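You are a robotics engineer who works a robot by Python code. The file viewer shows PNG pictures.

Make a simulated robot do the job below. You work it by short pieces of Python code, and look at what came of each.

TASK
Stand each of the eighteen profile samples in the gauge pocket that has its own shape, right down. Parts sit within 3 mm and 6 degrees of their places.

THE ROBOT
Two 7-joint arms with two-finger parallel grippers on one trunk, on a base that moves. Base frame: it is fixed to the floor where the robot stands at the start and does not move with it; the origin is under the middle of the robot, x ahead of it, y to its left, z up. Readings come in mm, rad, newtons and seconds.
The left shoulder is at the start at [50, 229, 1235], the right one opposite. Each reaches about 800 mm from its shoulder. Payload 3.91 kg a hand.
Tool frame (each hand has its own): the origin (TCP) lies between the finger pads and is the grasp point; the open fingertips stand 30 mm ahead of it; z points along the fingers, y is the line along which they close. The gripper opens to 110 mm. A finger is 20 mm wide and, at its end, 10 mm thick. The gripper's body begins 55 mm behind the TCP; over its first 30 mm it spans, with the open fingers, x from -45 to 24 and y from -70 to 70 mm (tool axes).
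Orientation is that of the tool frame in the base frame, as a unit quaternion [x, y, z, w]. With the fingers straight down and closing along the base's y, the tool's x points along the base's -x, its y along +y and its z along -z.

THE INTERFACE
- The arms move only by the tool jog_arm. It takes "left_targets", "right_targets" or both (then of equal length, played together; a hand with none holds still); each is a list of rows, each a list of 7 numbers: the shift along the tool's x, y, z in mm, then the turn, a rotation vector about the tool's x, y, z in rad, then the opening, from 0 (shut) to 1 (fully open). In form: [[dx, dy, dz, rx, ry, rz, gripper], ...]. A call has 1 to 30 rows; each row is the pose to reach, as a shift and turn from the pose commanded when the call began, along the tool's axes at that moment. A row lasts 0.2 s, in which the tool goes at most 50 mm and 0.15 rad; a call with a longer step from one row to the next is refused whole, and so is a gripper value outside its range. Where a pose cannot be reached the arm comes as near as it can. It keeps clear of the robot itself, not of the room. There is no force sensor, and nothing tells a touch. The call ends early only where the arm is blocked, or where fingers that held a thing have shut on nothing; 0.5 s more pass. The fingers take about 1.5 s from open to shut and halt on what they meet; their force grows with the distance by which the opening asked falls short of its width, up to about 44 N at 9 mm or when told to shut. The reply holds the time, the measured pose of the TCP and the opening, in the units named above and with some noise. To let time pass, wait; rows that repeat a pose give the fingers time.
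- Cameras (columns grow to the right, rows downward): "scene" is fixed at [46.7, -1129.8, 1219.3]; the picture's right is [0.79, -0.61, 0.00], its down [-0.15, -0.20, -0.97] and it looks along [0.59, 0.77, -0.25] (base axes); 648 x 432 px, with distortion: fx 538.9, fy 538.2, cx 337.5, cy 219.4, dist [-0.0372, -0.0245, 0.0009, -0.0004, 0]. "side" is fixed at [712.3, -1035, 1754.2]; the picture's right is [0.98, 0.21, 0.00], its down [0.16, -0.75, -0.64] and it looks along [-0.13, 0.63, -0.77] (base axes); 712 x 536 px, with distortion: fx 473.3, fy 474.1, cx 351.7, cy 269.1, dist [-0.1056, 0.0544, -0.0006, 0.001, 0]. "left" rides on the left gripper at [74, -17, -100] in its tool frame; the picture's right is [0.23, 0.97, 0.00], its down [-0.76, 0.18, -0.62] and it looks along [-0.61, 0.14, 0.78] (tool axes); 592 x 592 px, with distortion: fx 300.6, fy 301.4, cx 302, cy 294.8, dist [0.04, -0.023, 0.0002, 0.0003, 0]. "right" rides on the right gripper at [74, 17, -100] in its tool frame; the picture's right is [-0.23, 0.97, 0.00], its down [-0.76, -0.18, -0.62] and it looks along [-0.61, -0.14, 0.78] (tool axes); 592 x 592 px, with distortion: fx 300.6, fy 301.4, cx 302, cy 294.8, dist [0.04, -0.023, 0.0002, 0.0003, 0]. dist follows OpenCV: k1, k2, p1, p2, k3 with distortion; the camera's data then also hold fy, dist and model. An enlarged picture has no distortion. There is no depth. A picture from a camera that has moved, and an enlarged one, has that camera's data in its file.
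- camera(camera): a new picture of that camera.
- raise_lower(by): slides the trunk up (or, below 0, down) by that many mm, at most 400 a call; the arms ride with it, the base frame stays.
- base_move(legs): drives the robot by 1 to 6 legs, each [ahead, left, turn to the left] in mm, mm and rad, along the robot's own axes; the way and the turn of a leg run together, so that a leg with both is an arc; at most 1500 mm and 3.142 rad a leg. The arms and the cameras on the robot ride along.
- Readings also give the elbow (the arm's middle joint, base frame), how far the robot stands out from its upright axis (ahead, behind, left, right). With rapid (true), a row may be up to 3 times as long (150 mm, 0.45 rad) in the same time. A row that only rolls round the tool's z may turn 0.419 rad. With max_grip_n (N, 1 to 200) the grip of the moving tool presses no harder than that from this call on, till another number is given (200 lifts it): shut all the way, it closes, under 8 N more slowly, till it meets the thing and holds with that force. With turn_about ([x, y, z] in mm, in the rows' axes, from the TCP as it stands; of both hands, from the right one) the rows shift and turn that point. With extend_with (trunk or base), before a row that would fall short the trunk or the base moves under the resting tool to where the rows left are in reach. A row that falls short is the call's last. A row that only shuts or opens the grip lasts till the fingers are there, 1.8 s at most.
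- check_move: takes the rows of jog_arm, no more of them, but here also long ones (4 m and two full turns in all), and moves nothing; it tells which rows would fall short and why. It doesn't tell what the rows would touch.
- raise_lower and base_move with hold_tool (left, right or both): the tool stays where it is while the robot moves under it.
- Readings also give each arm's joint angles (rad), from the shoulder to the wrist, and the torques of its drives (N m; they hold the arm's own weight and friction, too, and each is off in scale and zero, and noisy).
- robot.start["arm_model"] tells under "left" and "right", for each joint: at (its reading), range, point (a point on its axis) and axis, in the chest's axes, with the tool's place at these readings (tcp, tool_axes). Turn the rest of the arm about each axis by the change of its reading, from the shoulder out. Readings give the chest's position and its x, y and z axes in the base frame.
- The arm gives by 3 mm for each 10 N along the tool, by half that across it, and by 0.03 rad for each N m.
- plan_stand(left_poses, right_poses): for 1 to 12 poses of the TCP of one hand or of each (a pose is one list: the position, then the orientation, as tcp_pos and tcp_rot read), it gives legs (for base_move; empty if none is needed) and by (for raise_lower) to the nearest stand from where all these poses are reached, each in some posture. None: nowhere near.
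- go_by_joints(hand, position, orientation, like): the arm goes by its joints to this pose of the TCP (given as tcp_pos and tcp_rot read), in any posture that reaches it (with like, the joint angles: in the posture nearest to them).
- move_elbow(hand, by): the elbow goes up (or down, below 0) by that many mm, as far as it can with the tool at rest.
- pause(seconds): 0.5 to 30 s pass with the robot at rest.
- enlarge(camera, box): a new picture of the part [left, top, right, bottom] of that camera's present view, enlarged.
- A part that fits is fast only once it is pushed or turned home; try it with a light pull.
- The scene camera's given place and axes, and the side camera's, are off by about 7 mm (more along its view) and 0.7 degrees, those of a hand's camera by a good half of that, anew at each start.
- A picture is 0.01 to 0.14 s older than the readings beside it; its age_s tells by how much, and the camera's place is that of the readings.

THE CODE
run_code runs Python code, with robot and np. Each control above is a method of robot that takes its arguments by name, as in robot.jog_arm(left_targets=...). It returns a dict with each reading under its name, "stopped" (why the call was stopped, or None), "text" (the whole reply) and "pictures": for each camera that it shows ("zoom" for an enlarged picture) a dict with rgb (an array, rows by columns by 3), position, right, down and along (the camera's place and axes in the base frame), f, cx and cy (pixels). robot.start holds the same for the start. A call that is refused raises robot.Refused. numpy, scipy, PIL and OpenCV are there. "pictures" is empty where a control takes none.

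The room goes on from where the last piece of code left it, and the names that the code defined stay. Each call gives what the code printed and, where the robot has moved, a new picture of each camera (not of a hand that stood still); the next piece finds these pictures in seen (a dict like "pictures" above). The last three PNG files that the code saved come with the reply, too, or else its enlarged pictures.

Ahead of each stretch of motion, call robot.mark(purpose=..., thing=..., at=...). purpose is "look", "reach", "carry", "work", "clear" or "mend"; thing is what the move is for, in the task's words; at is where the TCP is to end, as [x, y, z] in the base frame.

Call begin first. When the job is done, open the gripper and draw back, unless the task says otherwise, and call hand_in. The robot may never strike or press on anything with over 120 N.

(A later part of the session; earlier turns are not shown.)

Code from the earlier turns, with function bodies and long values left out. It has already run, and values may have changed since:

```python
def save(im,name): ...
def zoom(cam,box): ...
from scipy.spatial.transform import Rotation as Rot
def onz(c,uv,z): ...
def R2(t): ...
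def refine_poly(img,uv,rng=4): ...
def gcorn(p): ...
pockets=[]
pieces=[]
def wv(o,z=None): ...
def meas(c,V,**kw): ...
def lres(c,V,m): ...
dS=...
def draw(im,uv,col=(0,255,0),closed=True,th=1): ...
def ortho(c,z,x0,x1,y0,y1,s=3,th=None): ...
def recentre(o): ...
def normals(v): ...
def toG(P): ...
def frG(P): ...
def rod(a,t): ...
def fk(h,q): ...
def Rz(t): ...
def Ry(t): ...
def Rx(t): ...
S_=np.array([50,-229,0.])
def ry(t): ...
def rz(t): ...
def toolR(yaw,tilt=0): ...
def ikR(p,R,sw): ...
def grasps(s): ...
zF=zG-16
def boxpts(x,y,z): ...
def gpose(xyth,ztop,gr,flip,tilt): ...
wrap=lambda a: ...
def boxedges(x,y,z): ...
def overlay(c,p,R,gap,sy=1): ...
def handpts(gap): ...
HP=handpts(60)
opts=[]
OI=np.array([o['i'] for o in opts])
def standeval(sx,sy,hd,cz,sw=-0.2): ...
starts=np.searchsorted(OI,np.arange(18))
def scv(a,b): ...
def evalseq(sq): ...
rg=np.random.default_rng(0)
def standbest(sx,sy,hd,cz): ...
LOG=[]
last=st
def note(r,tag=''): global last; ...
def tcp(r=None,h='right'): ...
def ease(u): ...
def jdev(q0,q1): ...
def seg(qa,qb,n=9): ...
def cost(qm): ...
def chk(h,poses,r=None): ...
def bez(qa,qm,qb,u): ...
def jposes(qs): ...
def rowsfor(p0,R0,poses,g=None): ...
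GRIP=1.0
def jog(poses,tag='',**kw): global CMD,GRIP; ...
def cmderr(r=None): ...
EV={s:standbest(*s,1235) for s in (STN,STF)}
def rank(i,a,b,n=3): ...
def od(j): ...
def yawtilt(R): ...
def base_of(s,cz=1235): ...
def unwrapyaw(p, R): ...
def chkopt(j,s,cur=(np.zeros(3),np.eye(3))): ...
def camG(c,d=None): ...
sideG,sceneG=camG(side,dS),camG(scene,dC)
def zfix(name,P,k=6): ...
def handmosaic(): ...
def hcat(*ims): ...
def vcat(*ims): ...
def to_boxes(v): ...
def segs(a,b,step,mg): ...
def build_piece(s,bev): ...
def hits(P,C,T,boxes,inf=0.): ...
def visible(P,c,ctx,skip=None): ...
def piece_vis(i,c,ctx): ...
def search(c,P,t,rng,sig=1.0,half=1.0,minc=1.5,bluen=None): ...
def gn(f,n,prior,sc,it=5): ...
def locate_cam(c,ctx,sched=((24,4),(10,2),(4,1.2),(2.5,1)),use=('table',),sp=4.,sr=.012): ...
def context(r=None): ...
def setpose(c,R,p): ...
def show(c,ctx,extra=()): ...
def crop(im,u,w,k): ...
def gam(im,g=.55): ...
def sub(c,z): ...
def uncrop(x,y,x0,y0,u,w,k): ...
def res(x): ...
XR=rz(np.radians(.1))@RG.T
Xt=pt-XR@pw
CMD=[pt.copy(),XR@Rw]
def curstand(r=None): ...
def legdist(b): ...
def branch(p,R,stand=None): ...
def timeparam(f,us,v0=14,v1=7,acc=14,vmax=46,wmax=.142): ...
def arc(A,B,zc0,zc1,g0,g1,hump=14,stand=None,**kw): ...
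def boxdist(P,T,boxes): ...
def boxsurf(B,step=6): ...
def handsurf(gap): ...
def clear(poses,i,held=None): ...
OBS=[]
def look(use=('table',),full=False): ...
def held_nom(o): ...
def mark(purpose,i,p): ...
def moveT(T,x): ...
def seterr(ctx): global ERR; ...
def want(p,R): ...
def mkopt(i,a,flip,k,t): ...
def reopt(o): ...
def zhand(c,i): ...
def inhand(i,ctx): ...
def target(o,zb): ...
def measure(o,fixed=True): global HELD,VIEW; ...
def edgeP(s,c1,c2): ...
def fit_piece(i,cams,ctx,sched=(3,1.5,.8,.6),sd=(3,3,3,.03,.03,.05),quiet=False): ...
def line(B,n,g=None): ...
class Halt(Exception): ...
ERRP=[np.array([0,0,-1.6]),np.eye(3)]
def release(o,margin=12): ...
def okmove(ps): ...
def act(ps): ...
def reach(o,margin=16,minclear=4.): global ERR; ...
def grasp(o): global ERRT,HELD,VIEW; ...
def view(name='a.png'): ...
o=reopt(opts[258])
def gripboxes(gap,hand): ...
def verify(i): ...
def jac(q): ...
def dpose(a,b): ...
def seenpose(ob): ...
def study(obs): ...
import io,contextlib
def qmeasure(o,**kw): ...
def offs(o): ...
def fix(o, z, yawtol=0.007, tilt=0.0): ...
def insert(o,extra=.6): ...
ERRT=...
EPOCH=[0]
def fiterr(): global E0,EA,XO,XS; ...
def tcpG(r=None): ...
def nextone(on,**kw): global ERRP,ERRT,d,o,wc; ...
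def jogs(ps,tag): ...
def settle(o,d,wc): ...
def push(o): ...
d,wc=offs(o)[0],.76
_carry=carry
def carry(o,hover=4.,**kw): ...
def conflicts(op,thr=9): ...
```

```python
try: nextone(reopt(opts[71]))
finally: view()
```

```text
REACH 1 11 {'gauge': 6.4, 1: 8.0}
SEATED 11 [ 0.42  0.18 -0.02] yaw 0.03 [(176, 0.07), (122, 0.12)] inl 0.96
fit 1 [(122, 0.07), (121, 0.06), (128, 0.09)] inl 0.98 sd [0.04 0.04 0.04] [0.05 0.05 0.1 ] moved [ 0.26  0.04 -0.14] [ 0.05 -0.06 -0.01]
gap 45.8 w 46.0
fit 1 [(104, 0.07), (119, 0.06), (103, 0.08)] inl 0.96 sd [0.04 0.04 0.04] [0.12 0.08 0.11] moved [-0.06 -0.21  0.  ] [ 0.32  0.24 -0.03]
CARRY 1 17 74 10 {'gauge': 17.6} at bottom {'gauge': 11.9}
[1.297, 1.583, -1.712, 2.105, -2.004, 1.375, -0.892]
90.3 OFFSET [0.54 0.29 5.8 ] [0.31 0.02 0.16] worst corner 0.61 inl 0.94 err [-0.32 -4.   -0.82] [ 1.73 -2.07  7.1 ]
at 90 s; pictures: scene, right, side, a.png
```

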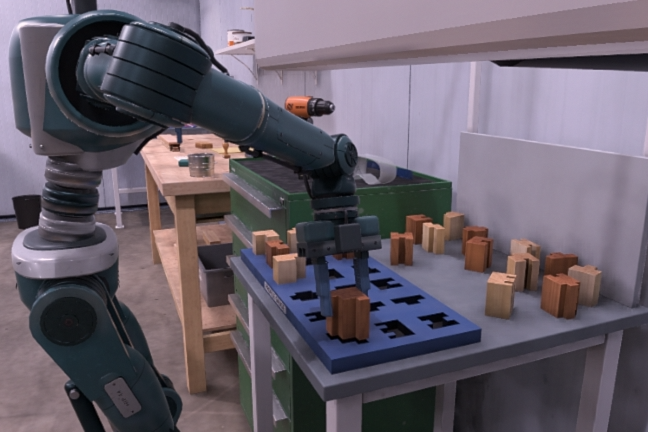

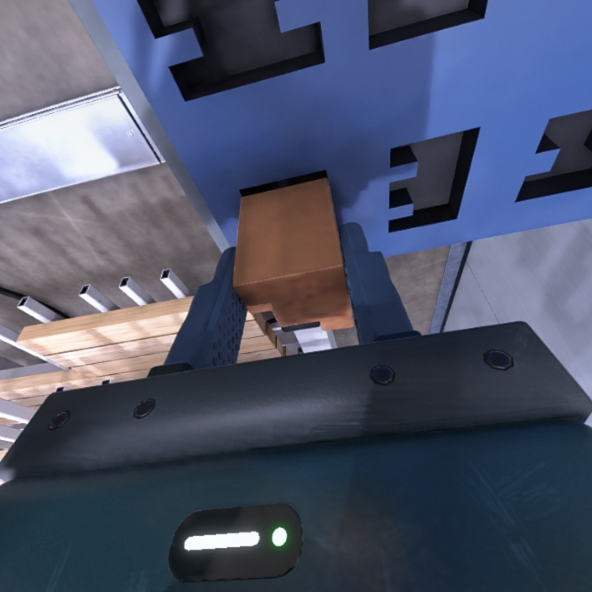

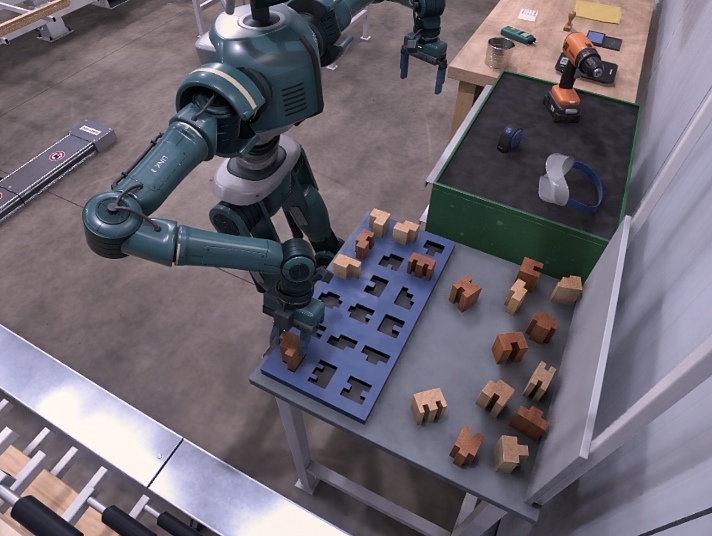

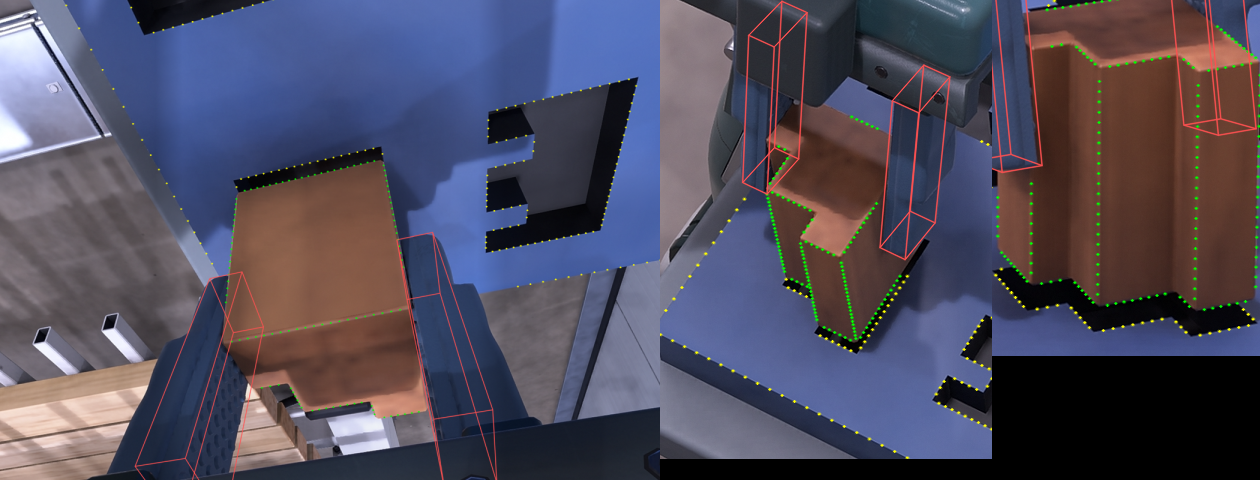

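```python
try:
    settle(o,d,wc);nextone(reopt(opts[512]))
finally: view()
```

```text
91.0 OFFSET [ 0.19  0.08 -3.01] [ 0.36  0.02 -0.42] worst corner 0.37 inl 0.97 err [-0.01 -4.07 -1.71] [ 1.52 -1.45 -2.37]
91.9 OFFSET [ -0.16   0.23 -15.75] [ 0.54 -0.19 -0.32] worst corner 0.36 inl 0.94 err [-0.42 -4.11 -0.76] [ 0.99 -3.   -1.15]
DOWN 1 91.9
REACH 14 11 {'gauge': 5.6, 14: 8.0}
SEATED 1 [-0.26 -0.26  0.01] yaw -0.23 [(151, 0.11), (157, 0.06)] inl 0.94
fit 14 [(144, 0.06), (210, 0.09), (158, 0.13)] inl 0.95 sd [0.03 0.04 0.05] [0.05 0.04 0.07] moved [ 0.   -0.05 -0.06] [-0.   -0.   -0.06]
gap 53.7 w 54.1
fit 14 [(136, 0.04), (207, 0.1), (143, 0.08)] inl 0.97 sd [0.02 0.03 0.04] [0.08 0.06 0.06] moved [-0.07 -0.31  0.16] [ 0.05  0.12 -0.04]
CARRY 14 21 30 10 {'gauge': 17.6} at bottom {'gauge': 10.5}
[1.271, 1.227, -1.564, 1.407, -1.543, 1.621, 0.236]
102.0 OFFSET [-0.45 -0.17  3.66] [-0.05  0.11  0.14] worst corner 0.52 inl 0.95 err [ 0.07 -4.07 -2.23] [-0.1   1.72 -0.04]
at 102 s; pictures: scene, right, side, a.png
```

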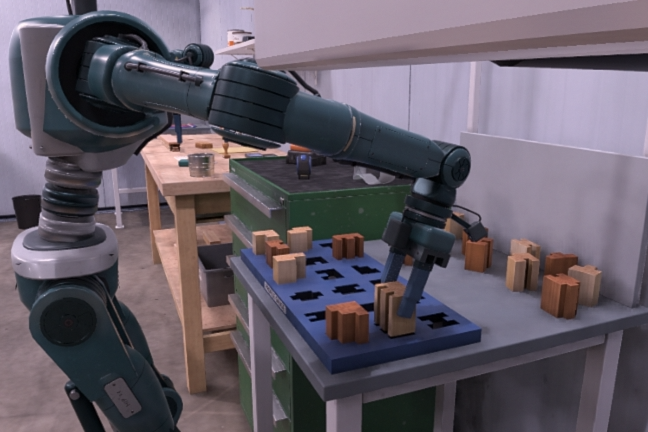

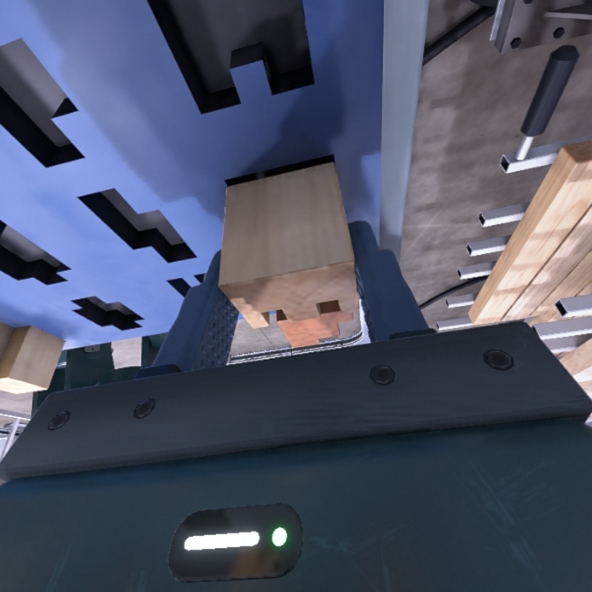

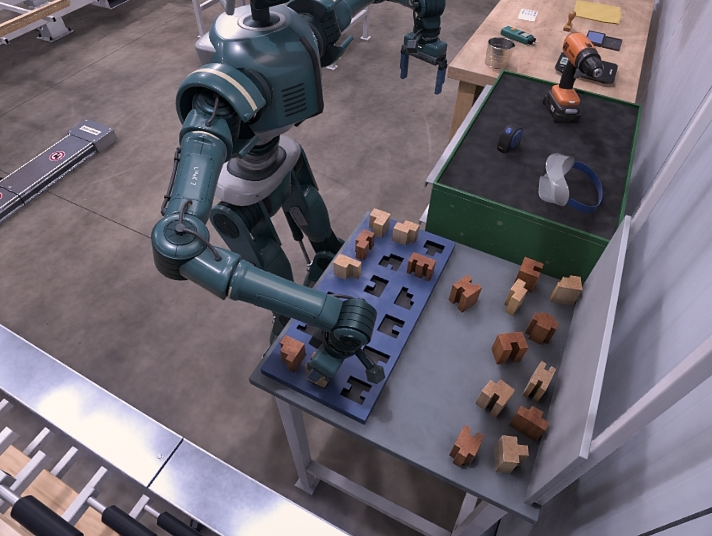

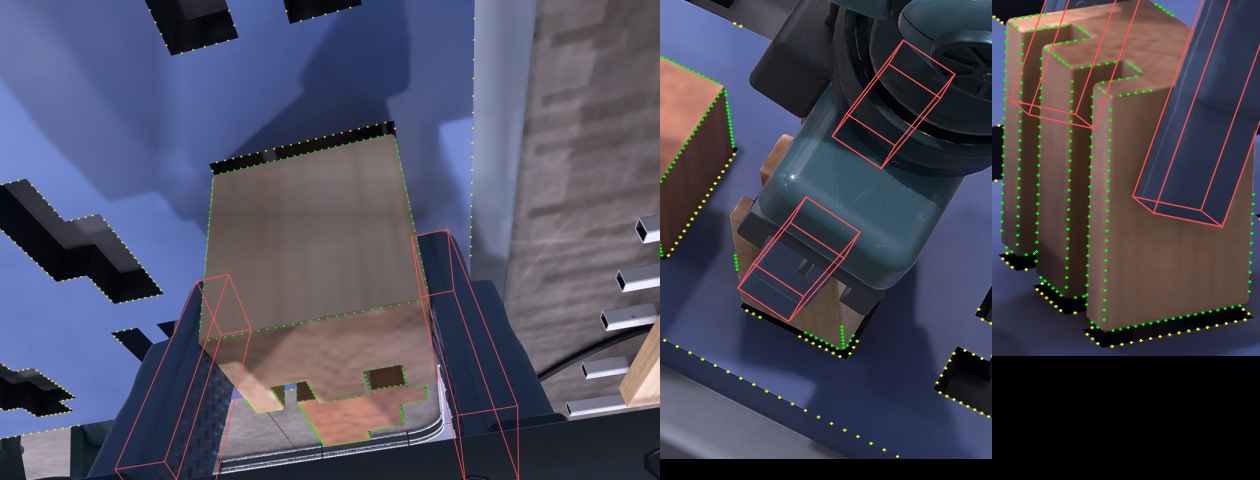

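```python
try:
    settle(o,d,wc);nextone(reopt(opts[164]))
finally: view()
```

```text
102.8 OFFSET [ 0.7  -0.03 -2.3 ] [-0.05  0.02  0.19] worst corner 0.79 inl 0.97 err [ 0.69 -4.09 -2.47] [-0.55  2.03  0.46]
103.8 OFFSET [  0.01   0.13 -15.81] [ 0.01 -0.16  0.2 ] worst corner 0.20 inl 0.96 err [ 0.58 -4.06 -1.47] [ 0.78 -0.2   1.37]
DOWN 14 103.8
REACH 4 13 {'gauge': 9.0, 4: 8.0}
SEATED 14 [-0.05  0.25  0.04] yaw 0.31 [(162, 0.11), (209, 0.06)] inl 0.93
fit 4 [(189, 0.09), (178, 0.07), (180, 0.08)] inl 0.93 sd [0.03 0.04 0.05] [0.05 0.04 0.05] moved [ 0.15  0.05 -0.04] [ 0.01 -0.05  0.06]
gap 45.6 w 46.1
fit 4 [(176, 0.04), (151, 0.05), (155, 0.11)] inl 0.90 sd [0.02 0.03 0.04] [0.08 0.06 0.05] moved [-0.28  0.13  0.25] [-0.44 -0.25  0.48]
CARRY 4 13 30 10 {} at bottom {'gauge': 13.4}
[1.243, 1.222, -1.477, 1.401, -1.648, 1.344, 0.246]
113.0 OFFSET [-0.19 -0.41  4.85] [-0.24 -0.15  0.06] worst corner 0.43 inl 0.92 err [ 1.26 -3.94 -1.35] [-3.54  2.19  2.  ]
at 113 s; pictures: scene, right, side, a.png
```

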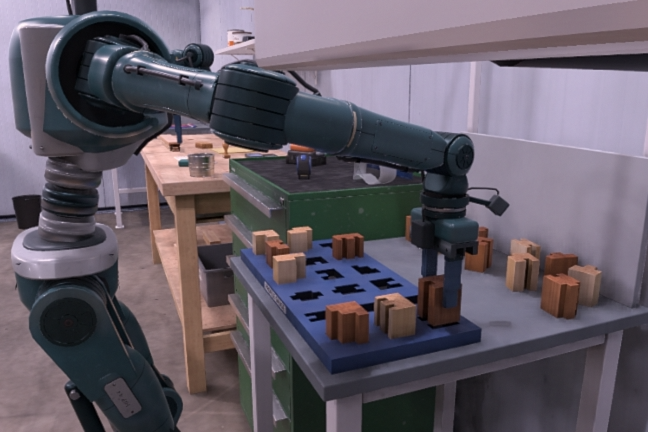

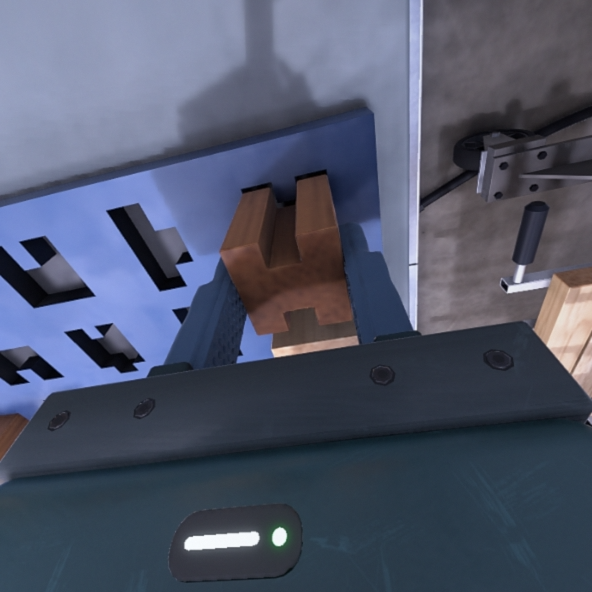

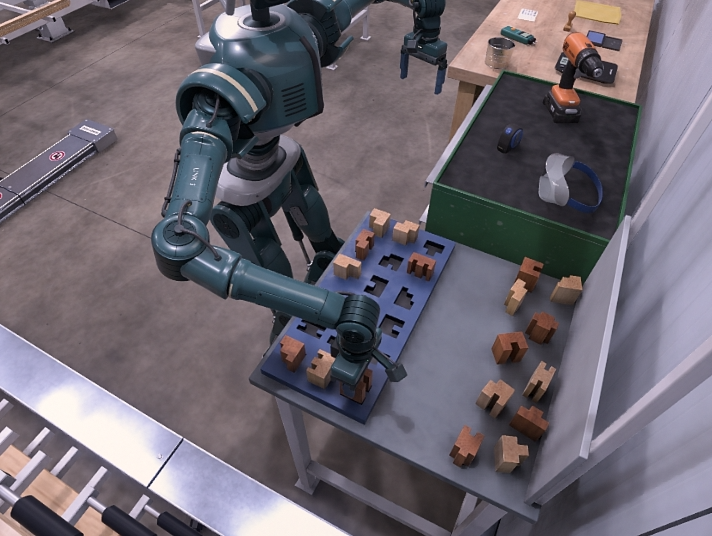

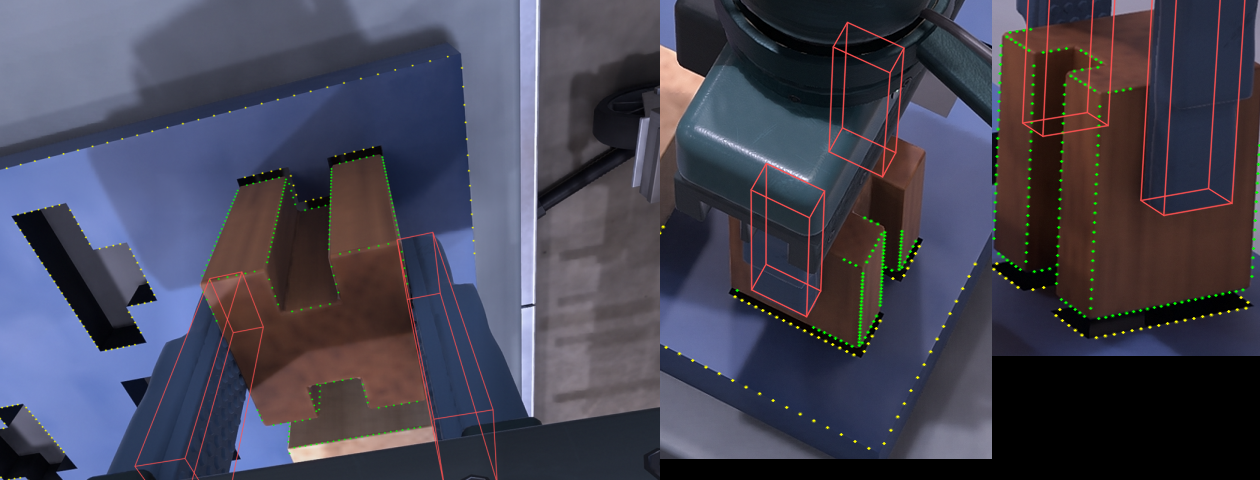

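```python
try: settle(o,d,wc)
finally: view()
for z in (0,40): print('duct',onz(sideG,[(2,325),(183,437),(330,520)],z))
REM=[2,3,5,8,9,12,13,15,16,17]
keys=[];M1=[];M2=[];Q1=[];Q2=[]
for hd in (15,25,35,45,55,65):
    for by in range(-200,61,25):
        mx=max(x for x in range(200,400,2) if legdist((x,by))>=314)
        for bx in sorted({mx,min(mx,276),min(mx,310),240}):
            S=np.array([bx,by,0])+rz(np.radians(hd))@S_;m,b,q7=standbest(S[0],S[1],hd,1233)
            keys.append((bx,by,hd*4));M1.append(m[:,:2].min(1));M2.append(m[:,2:].min(1));Q1.append(q7[:,0]);Q2.append(q7[:,3])
K=np.array(keys);M1=np.array(M1);M2=np.array(M2);Q1=np.array(Q1);Q2=np.array(Q2)
T=np.array([np.maximum.reduceat(scv(a,slice(None)),starts,axis=1)[:,REM] for a in range(len(K))],dtype=np.float32)
for lim in (400,290):
  cands=[k for k in range(len(K)) if K[k,0]<=lim]
  for n in (3,4):
    bb=(-9,)
    for rep in range(20):
        sq=list(rg.choice(cands,size=n))
        for sweep in range(3):
            for j in range(n): sq[j]=max(cands,key=lambda c:evalseq(sq[:j]+[c]+sq[j+1:])[0])
        e=evalseq(sq)
        if e[0]>bb[0]: bb=(*e,list(sq))
    print(lim,n,(K[bb[3]]/[1,1,4]).tolist(),bb[1])
    for i,(a,b) in zip(REM,bb[2]):
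        j=int(np.argmax(scv(a,b)-9*(OI!=i)));print('    ',i,bb[3].index(a),bb[3].index(b),j,od(j),conflicts(opts[j],6))
```

```text
113.8 OFFSET [ 0.32  0.19 -3.3 ] [-0.44 -0.01  0.19] worst corner 0.40 inl 0.93 err [ 1.77 -3.57 -2.37] [-3.8   2.45  2.28]
114.7 OFFSET [ -0.09  -0.34 -15.28] [-0.36 -0.    0.12] worst corner 0.39 inl 0.90 err [ 1.62 -4.01 -0.94] [-3.61  3.25  2.73]
DOWN 4 114.7
duct [[-957.13 -542.86    0.  ]
 [ 113.18 -542.9     0.  ]
 [ 743.86 -535.93    0.  ]]
duct [[-913.44 -549.03   40.  ]
 [ 132.44 -549.06   40.  ]
 [ 748.73 -542.26   40.  ]]
400 3 [[310.0, -150.0, 65.0], [344.0, -200.0, 25.0], [280.0, -50.0, 25.0]] [0.6  0.69 0.76 0.57 0.55 0.62 1.   0.77 0.89 0.71]
     2 2 2 99 ax1 t30 -1>0 {('pick', 5): 0.9}
     3 0 1 109 ax1 t25 15>-90 {}
     5 1 1 216 ax0 t-40 -102>0 {}
     8 1 1 327 ax1 t-40 175>0 {}
     9 1 1 352 ax0 t20 -56>-180 {}
     12 1 2 452 ax1 t-35 172>-90 {('place', 5): 0.0}
     13 1 1 478 ax0 t0 -106>-90 {('pick', 15): 1.2, ('place', 0): 0.8}
     15 1 1 516 ax1 t25 -10>-180 {}
     16 1 1 545 ax0 t10 -95>-180 {}
     17 0 0 552 ax1 t20 21>-90 {('place', 6): 2.8}
400 4 [[310.0, -150.0, 65.0], [280.0, -50.0, 35.0], [344.0, -200.0, 25.0], [276.0, -150.0, 15.0]] [0.73 0.71 0.76 0.79 0.63 0.79 1.   0.77 0.89 0.71]
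     2 1 1 96 ax1 t15 -1>0 {('pick', 5): 1.1}
     3 0 1 109 ax1 t25 15>-90 {}
     5 2 2 216 ax0 t-40 -102>0 {}
     8 1 2 329 ax1 t-30 175>0 {}
     9 1 1 350 ax0 t10 -56>-180 {}
     12 2 3 452 ax1 t-35 172>-90 {('place', 5): 0.0}
     13 2 2 478 ax0 t0 -106>-90 {('pick', 15): 1.2, ('place', 0): 0.8}
     15 2 2 516 ax1 t25 -10>-180 {}
     16 2 2 545 ax0 t10 -95>-180 {}
     17 0 0 552 ax1 t20 21>-90 {('place', 6): 2.8}
290 3 [[276.0, -200.0, 45.0], [276.0, -175.0, 65.0], [276.0, -50.0, 35.0]] [0.78 0.49 0.61 0.59 0.8  0.4  0.91 0.39 0.71 0.59]
     2 2 2 97 ax1 t20 -1>0 {('pick', 5): 0.7}
     3 1 2 110 ax1 t30 15>-90 {}
     5 2 2 207 ax0 t-10 -102>-180 {}
     8 0 0 329 ax1 t-30 175>0 {}
     9 0 0 352 ax0 t20 -56>-180 {}
     12 2 2 452 ax1 t-35 172>-90 {('place', 5): 0.0}
     13 0 0 476 ax0 t-10 -106>-90 {('pick', 15): 0.8, ('place', 0): 0.8}
     15 0 0 517 ax1 t30 -10>-180 {}
     16 0 0 545 ax0 t10 -95>-180 {}
     17 1 1 553 ax1 t25 21>-90 {('place', 6): 2.8}
290 4 [[276.0, -150.0, 65.0], [276.0, -200.0, 45.0], [276.0, -200.0, 35.0], [276.0, -25.0, 25.0]] [0.78 0.46 0.54 0.59 0.8  0.49 0.91 0.45 0.71 0.46]
     2 3 3 99 ax1 t30 -1>0 {('pick', 5): 0.9}
     3 0 1 109 ax1 t25 15>-90 {}
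     5 1 2 197 ax0 t15 78>-180 {}
     8 1 1 329 ax1 t-30 175>0 {}
     9 1 1 352 ax0 t20 -56>-180 {}
     12 2 3 451 ax1 t-40 172>-90 {('place', 5): 0.0}
     13 1 1 476 ax0 t-10 -106>-90 {('pick', 15): 0.8, ('place', 0): 0.8}
     15 2 2 518 ax1 t-40 170>0 {}
     16 1 1 545 ax0 t10 -95>-180 {}
     17 0 0 554 ax1 t30 21>-90 {('place', 6): 2.8}
at 115 s; pictures: scene, right, side, a.png
```

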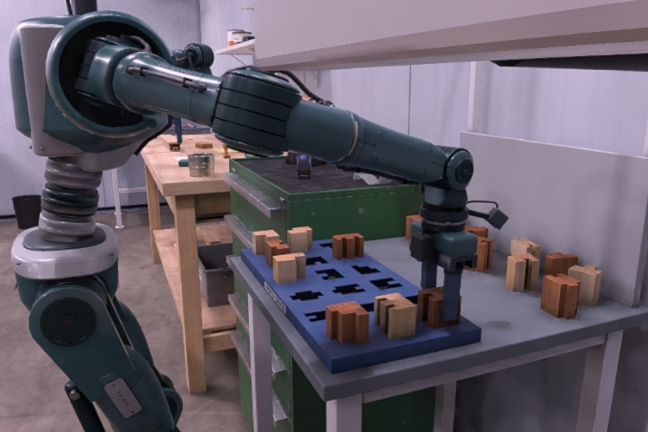

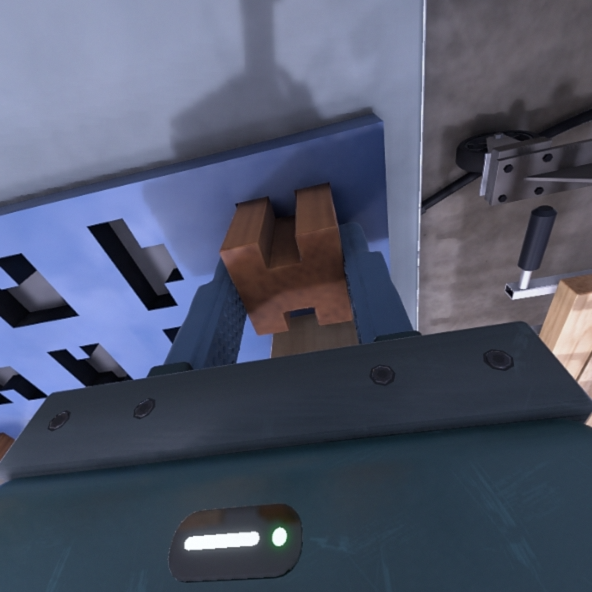

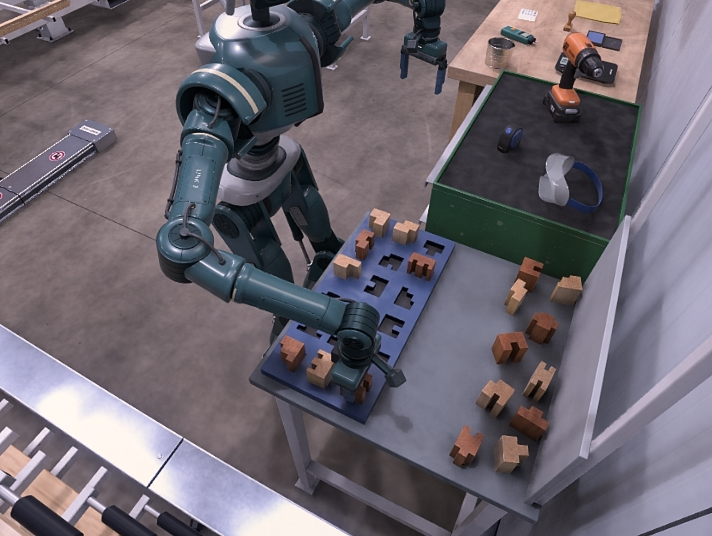

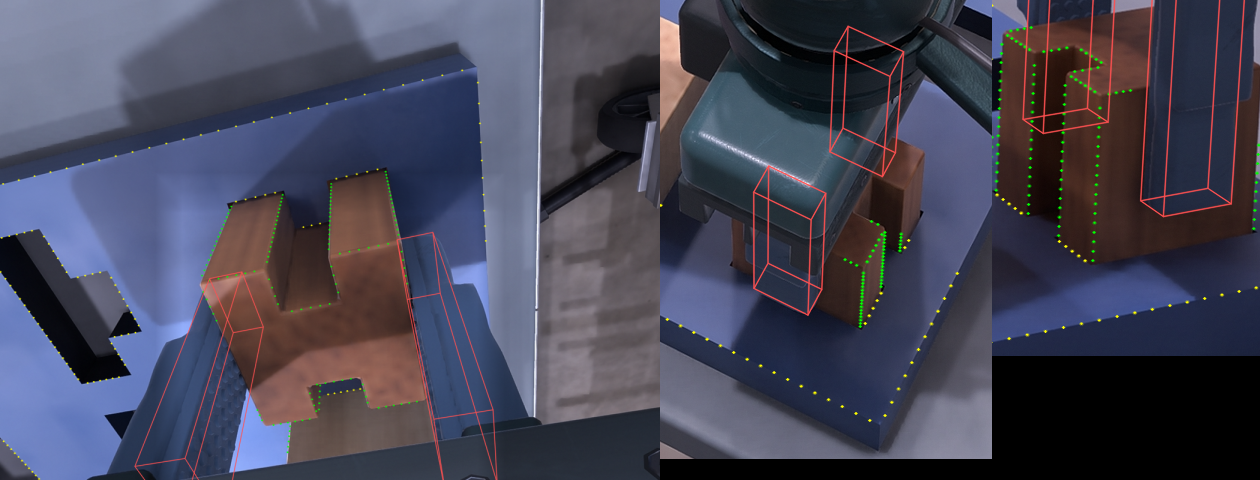

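```python
ix={i:k for k,i in enumerate(REM)};Dg=T[np.arange(len(K)),np.arange(len(K))]
def top(v,n=4):
    for k in np.argsort(-v)[:n]: print('  ',K[k]/[1,1,4],'%.2f'%v[k],dict(zip(REM,Dg[k].round(2).astype(float).round(2).tolist())))
f=lambda ids:Dg[:,[ix[i] for i in ids]].min(1)+.3*Dg[:,[ix[i] for i in ids]].mean(1)
print('B');top(f([16,15,13,9]));print('C');top(f([12,5,2]));print('A');top(np.minimum(Dg[:,ix[17]],T[:,np.argmax(f([12,5,2])),ix[3]]))
def sh(b): S=np.array([b[0],b[1],0])+rz(np.radians(b[2]))@S_;return (S[0],S[1],b[2])
def chkplan(op,b1,b2):
    # test pick (from stand b1) and placing (from b2) by mapping them to the present stand
    bc,Rc=base_of(curstand()[0]);out=[]
    for b,(hi,lo) in ((b1,(1,0)),(b2,(2,3))):
        bb,Rb=base_of(sh(b));M=Rc@Rb.T;Q=[(M@(op['P'][k]-bb)+bc,M@op['R'][k]) for k in (hi,lo)]
        ps=arc(CMD,Q[0],1000,990,.5,.5);k=max(1,int(np.ceil(len(ps)/26)));ps=ps[::-1][::k][::-1]+[(*Q[1],.5)]
        t=robot.check_move(right_targets=rowsfor(*CMD,ps))['text'];out.append('ok' if t.startswith('every') else '[%d] '%len(ps)+t[28:140])
    return out
SB,SA,SC=(344,-200,25),(310,-150,65),(278,-45,35)
for b in (SA,SB,SC): EV[b]=standbest(*sh(b),1233)
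for i,a,b in ((16,SB,SB),(15,SB,SB),(13,SB,SB),(9,SB,SB),(8,SB,SB),(17,SA,SA),(3,SA,SC),(12,SC,SC),(5,SC,SC),(2,SC,SC),(9,SC,SC),(8,SC,SC)):
    j,v=rank(i,a,b)[0];print(i,j,v,od(j),chkplan(opts[j],a,b))
save(np.zeros((8,8,3)),'a.png')
```

```text
B
   [ 344. -200.   25.] 0.78 {2: -0.1, 3: -1.76, 5: 0.76, 8: 0.57, 9: 0.55, 12: -0.19, 13: 1.0, 15: 0.77, 16: 0.89, 17: -0.23}
   [ 328. -175.   25.] 0.66 {2: -0.04, 3: -1.74, 5: 0.57, 8: 0.53, 9: 0.44, 12: -0.31, 13: 0.92, 15: 0.63, 16: 0.88, 17: -0.04}
   [ 276. -200.   45.] 0.60 {2: 0.1, 3: -1.24, 5: 0.47, 8: 0.59, 9: 0.8, 12: -0.07, 13: 0.91, 15: 0.39, 16: 0.71, 17: 0.11}
   [ 310. -200.   45.] 0.56 {2: 0.14, 3: -0.54, 5: 0.45, 8: 0.55, 9: 0.86, 12: -0.45, 13: 1.0, 15: 0.35, 16: 0.62, 17: -0.01}
C
   [276. -50.  35.] 0.58 {2: 0.78, 3: -0.6, 5: 0.61, 8: 0.12, 9: 0.59, 12: 0.4, 13: -0.12, 15: -0.02, 16: -0.37, 17: -0.63}
   [276. -75.  35.] 0.57 {2: 0.68, 3: -0.81, 5: 0.45, 8: 0.4, 9: 0.58, 12: 0.42, 13: 0.0, 15: 0.09, 16: -0.21, 17: -0.39}
   [280. -50.  35.] 0.55 {2: 0.73, 3: -0.51, 5: 0.6, 8: 0.12, 9: 0.63, 12: 0.38, 13: -0.03, 15: 0.07, 16: -0.27, 17: -0.54}
   [ 292. -100.   35.] 0.52 {2: 0.45, 3: -0.69, 5: 0.48, 8: 0.49, 9: 0.73, 12: 0.39, 13: 0.49, 15: 0.27, 16: 0.31, 17: 0.17}
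A
   [ 310. -150.   65.] 0.71 {2: 0.11, 3: -0.14, 5: -0.04, 8: -0.41, 9: 0.14, 12: -0.25, 13: 0.35, 15: -0.38, 16: -0.23, 17: 0.71}
   [ 312. -150.   65.] 0.70 {2: 0.11, 3: -0.14, 5: -0.06, 8: -0.41, 9: 0.14, 12: -0.28, 13: 0.33, 15: -0.38, 16: -0.23, 17: 0.7}
   [ 300. -125.   55.] 0.62 {2: 0.27, 3: 0.13, 5: 0.09, 8: -0.21, 9: 0.54, 12: 0.08, 13: 0.66, 15: -0.19, 16: 0.02, 17: 0.69}
   [ 310. -175.   65.] 0.60 {2: 0.11, 3: 0.07, 5: -0.18, 8: -0.3, 9: 0.35, 12: -0.34, 13: 0.4, 15: -0.34, 16: -0.15, 17: 0.6}
16 545 0.89 ax0 t10 -95>-180 ['ok', 'ok']
15 516 0.77 ax1 t25 -10>-180 ['ok', 'ok']
13 478 1.0 ax0 t0 -106>-90 ['ok', 'ok']
9 352 0.55 ax0 t20 -56>-180 ['ok', 'ok']
8 327 0.57 ax1 t-40 175>0 ['ok', 'ok']
17 552 0.71 ax1 t20 21>-90 ['ok', 'ok']
3 109 0.71 ax1 t25 15>-90 ['ok', 'ok']
12 452 0.37 ax1 t-35 172>-90 ['ok', 'ok']
5 207 0.61 ax0 t-10 -102>-180 ['ok', 'ok']
2 104 0.77 ax1 t-20 179>-180 ['ok', 'ok']
9 350 0.62 ax0 t10 -56>-180 ['ok', 'ok']
8 320 0.1 ax1 t20 -5>-180 ['ok', 'ok']
at 115 s; pictures: scene, side, a.png
```

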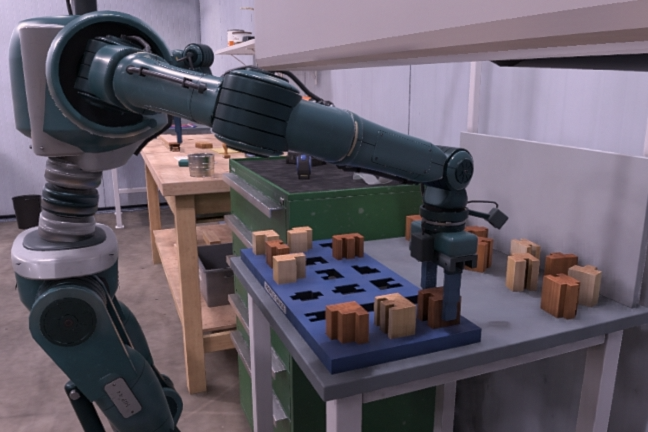

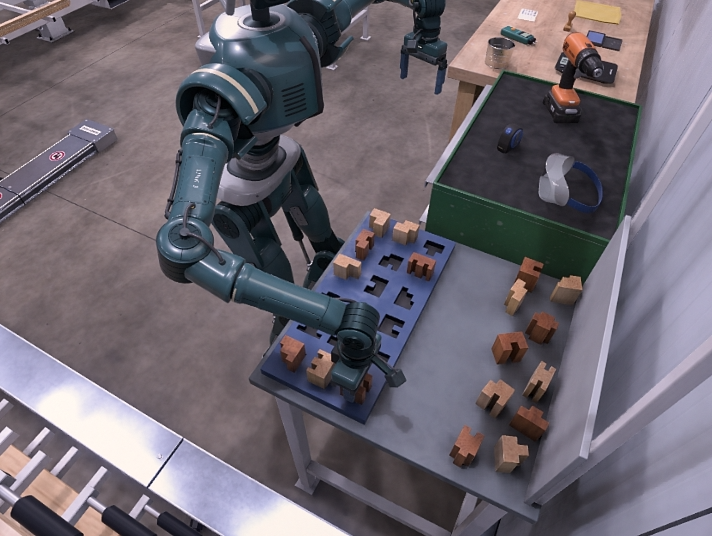

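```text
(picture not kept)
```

```python
a=camG(zoom('side',[0,400,180,536]),dS);save(a['rgb'],'a.png')
for z in (1000,1235): print(z,onz(sideG,[(35,460),(5,440),(48,430),(85,525),(75,478)],z))
print('elbow now',context()['arm'][0][1])
```

```text
1000 [[ 407.61 -842.09 1000.  ]
 [ 336.5  -843.94 1000.  ]
 [ 386.71 -797.62 1000.  ]
 [ 551.07 -871.34 1000.  ]
 [ 486.46 -830.58 1000.  ]]
1235 [[ 579.24 -832.99 1235.  ]
 [ 530.34 -834.26 1235.  ]
 [ 564.86 -802.41 1235.  ]
 [ 677.89 -853.1  1235.  ]
 [ 633.46 -825.07 1235.  ]]
elbow now [ 494.27 -477.44 1185.82]
at 115 s; pictures: a.png
```

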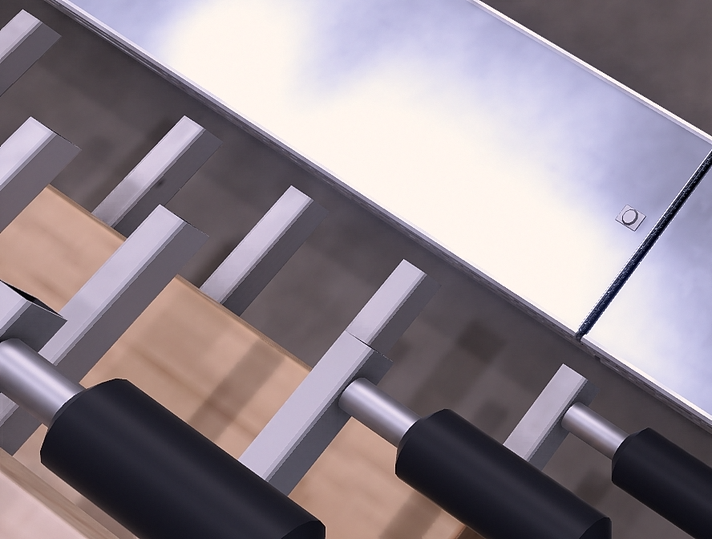

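```python
def drive(ways,**kw):
    global CMD
    S,c=curstand();c0=c.copy();h0=np.radians(S[2]);cur=np.r_[c[:2],h0];legs=[]
    for w in ways:
        th=np.radians(w[2])-cur[2];D=R2(cur[2]).T@(np.array(w[:2])-cur[:2])
        A=np.array([[np.sin(th),-(1-np.cos(th))],[1-np.cos(th),np.sin(th)]])/th if abs(th)>1e-4 else np.eye(2)
        legs.append([*map(float,np.linalg.solve(A,D)),float(th)]);cur=np.array([w[0],w[1],np.radians(w[2])])
    p0,R0=tcp();r=note(robot.base_move(legs=legs,**kw),'base');p1,R1=tcp()
    S,c=curstand();print('stand',c,S[2],'t',r['t'])
    if r['stopped'] or kw: CMD=[XR@p1+Xt,XR@R1]
    else:
        Q=rz(np.radians(S[2])-h0);CMD=[Q@(CMD[0]-c0)+c,Q@CMD[1]]
    EPOCH.append(len(OBS));print('read-cmd',XR@p1+Xt-CMD[0],np.degrees(Rot.from_matrix(XR@R1@CMD[1].T).as_rotvec()))
def ride(p,b):
    S,c=curstand();return rz(np.radians(b[2]-S[2]))@(np.asarray(p)-c)+[b[0],b[1],c[2]]
def note(r,tag=''):
    global last
    last=r;LOG.append((tag,{k:v for k,v in r.items() if k!='pictures'}))
    if r['stopped']: print('STOPPED',r['stopped'])
    return r
release(o)
B=(np.array([800,-435,1005.]),toolR(np.radians(215),np.radians(5)));ps=arc(CMD,B,958,1005,GRIP,56/110,hump=0,v1=14);print(len(ps),clear(act(ps[2:]),4),ride(B[0],SB))
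mark('clear',4,B[0]);jog(ps,'up')
mark('reach',16,ride(B[0],SB));drive([(283,-90,14),SB])
c,ctx=look(use=('table','done'));save(show(c,ctx),'a.png');verify(4)
```

```text
8 {} [ 985.32 -437.18 1005.  ]
stand [ 344.15 -202.7  1232.82] 24.687177042628427 t 120.4
read-cmd [-0.97  0.94  1.72] [-0.16 -0.09  0.33]
look n=568 med 0.18 inl 0.98 sd [0.23 0.45 0.31] | seen-read [ 1.04  0.41 -0.48] [ 0.12  0.13 -0.02] | seen-cmd [ 2.74 -2.46  0.21] [-0.04  0.04  0.3 ]
SEATED 4 [ 0.07 -0.01  0.13] yaw 0.15 [(61, 0.08), (173, 0.07)] inl 0.91
at 120 s; pictures: scene, right, left, side, a.png
```

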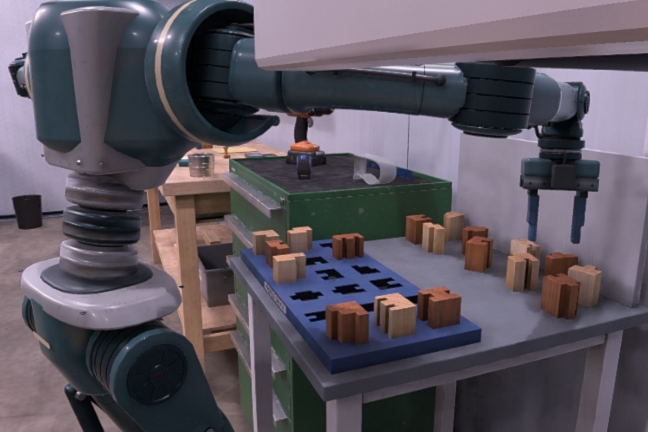

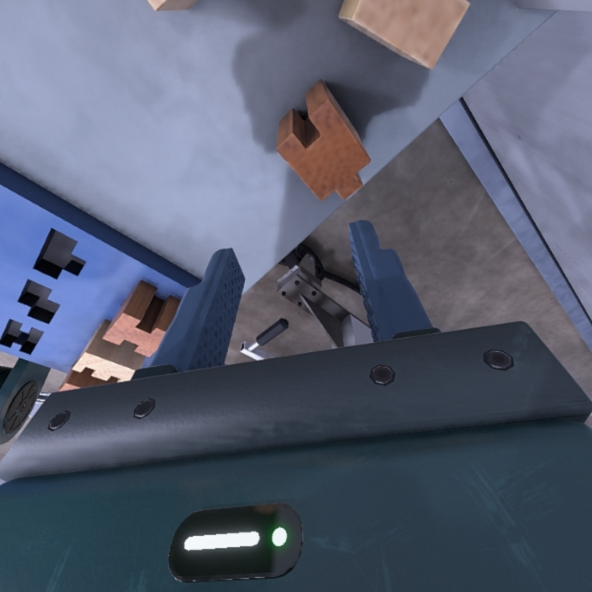

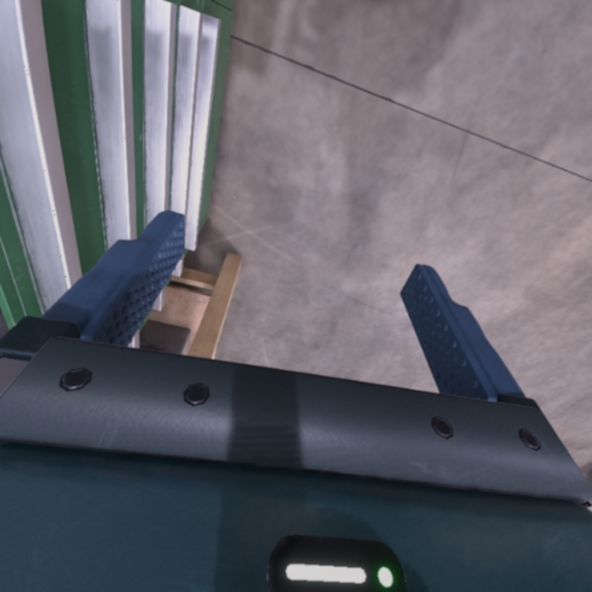

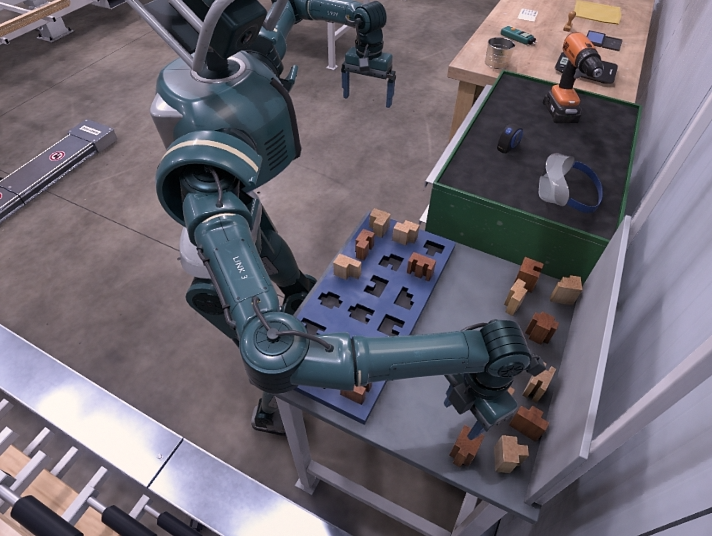

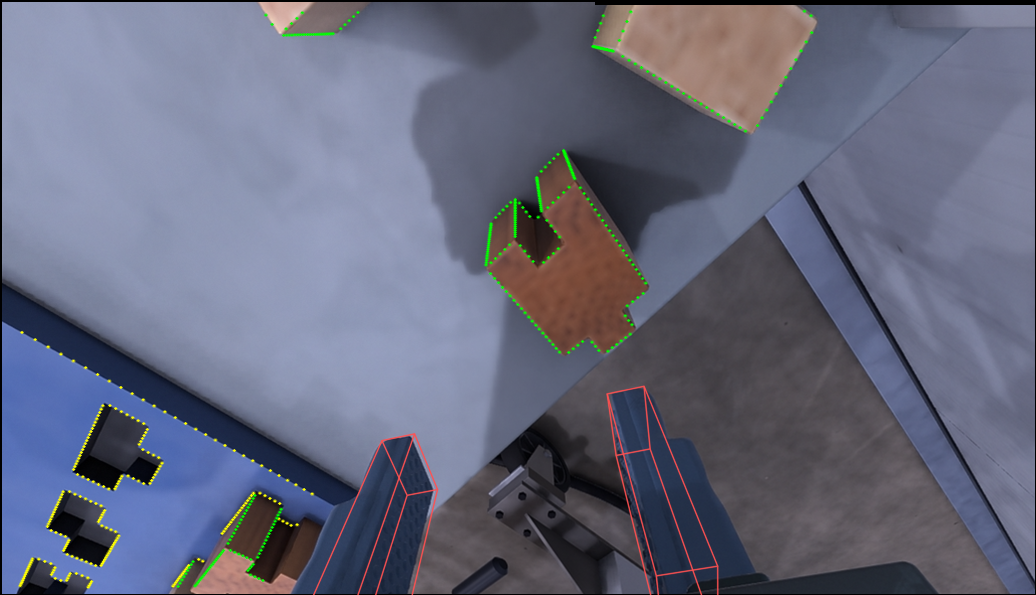

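```python
look.__defaults__=(('table','done'),False)
def qgrasp(o):
    b=io.StringIO()
    try:
        with contextlib.redirect_stdout(b): grasp(o)
    except Exception: print(b.getvalue());raise
    print('\n'.join(l for l in b.getvalue().splitlines() if not l.startswith('look')))
def fetch(on,prev=None,margin=16,minclear=4.,stop=None):
    global o,d,wc,ERRT,ERRP
    o=on;fiterr();ERRT=EA(o['P'][0]);reach(o,margin,minclear)
    if prev is not None: verify(prev)
    if stop=='pre': return
    qgrasp(o)
    if stop=='grasp': return
    fiterr();ERRP=EA(o['P'][3]+[0,0,20]);carry(o,hover=4.,minclear=minclear);d,wc=qmeasure(o)
def nextone(on,rel=12,**kw):
    prev=o['i'];release(o,rel);fetch(on,prev,**kw)
try: fetch(reopt(opts[545]))
finally: view()
```

```text
REACH 16 7 {'gauge': 7.3, 16: 8.0, 17: 13.7}
fit 16 [(170, 0.11), (144, 0.05), (177, 0.09)] inl 0.87 sd [0.03 0.05 0.05] [0.05 0.04 0.06] moved [ 0.14  0.14 -0.07] [ 0.01 -0.02  0.35]
gap 39.8 w 39.9
fit 16 [(156, 0.06), (128, 0.05), (153, 0.07)] inl 0.88 sd [0.02 0.04 0.04] [0.09 0.06 0.05] moved [-0.24  0.16  0.32] [ 0.14 -0.4   0.51]
CARRY 16 15 30 10 {} at bottom {'gauge': 12.3}
[1.112, 1.051, -1.475, 2.232, -1.759, 1.464, 1.599]
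127.7 OFFSET [-1.32 -2.19  5.47] [0.   0.15 0.03] worst corner 2.21 inl 0.93 err [-1.07 -2.95 -0.44] [-0.78  3.06  6.06]
at 128 s; pictures: scene, right, side, a.png
```

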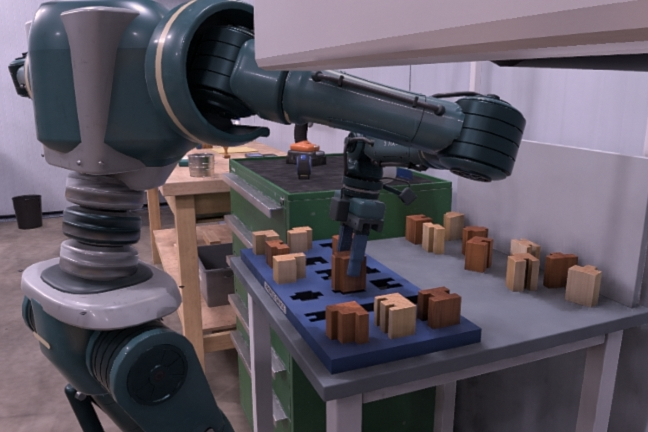

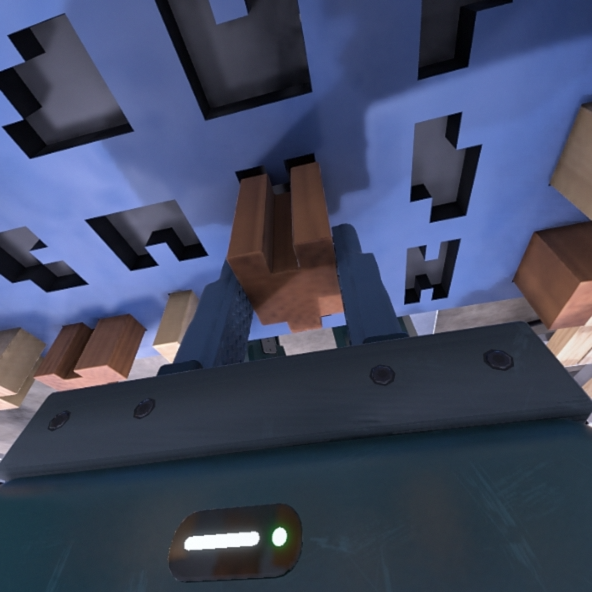

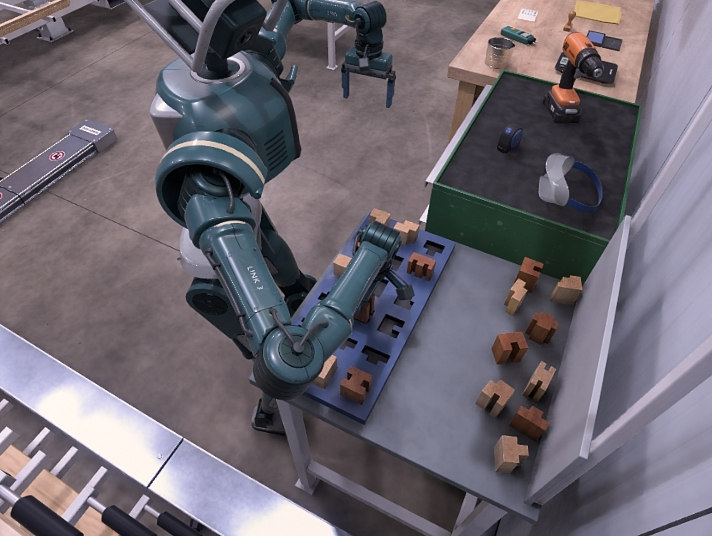

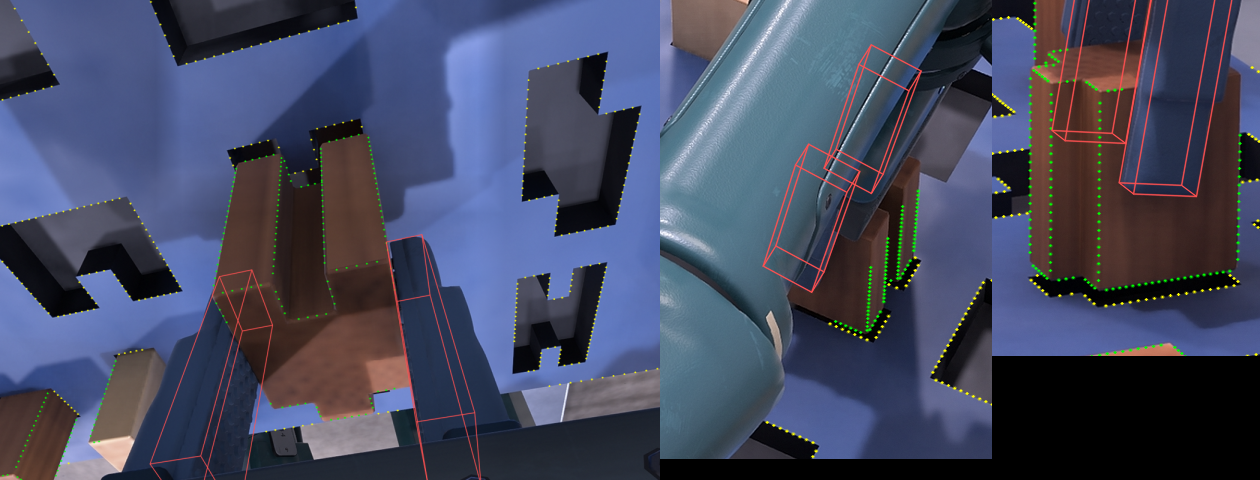

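```python
try:
    settle(o,d,wc);nextone(reopt(opts[516]),minclear=6.,stop='pre')
    c,ctx=look();P=pieces[15]['T'][1]+[0,0,70];VIEW=([c,zfix('side',P,4),zfix('scene',P,3)],ctx)
finally: view()
```

```text
128.8 OFFSET [-0.45  0.43 -2.37] [0.02 0.19 0.07] worst corner 0.48 inl 0.89 err [-1.54 -2.52 -0.81] [-1.    3.75  6.85]
129.8 OFFSET [ -0.26   0.06 -15.82] [-0.19 -0.14  0.24] worst corner 0.35 inl 0.93 err [-1.9  -2.19  0.07] [-1.25  3.3   6.79]
DOWN 16 129.8
REACH 15 26 {'board': 14.4, 'gauge': 4.8, 12: 18.0, 15: 8.0, 17: 16.5}
SEATED 16 [-0.38  0.37  0.11] yaw 0.01 [(145, 0.06)] inl 1.00
look n=561 med 0.20 inl 0.93 sd [0.26 0.22 0.21] | seen-read [-0.19  0.68 -0.23] [ 0.01 -0.1   0.02] | seen-cmd [ 3.61 -0.05 -0.89] [0.04 0.07 0.51]
at 136 s; pictures: scene, right, side, a.png
```

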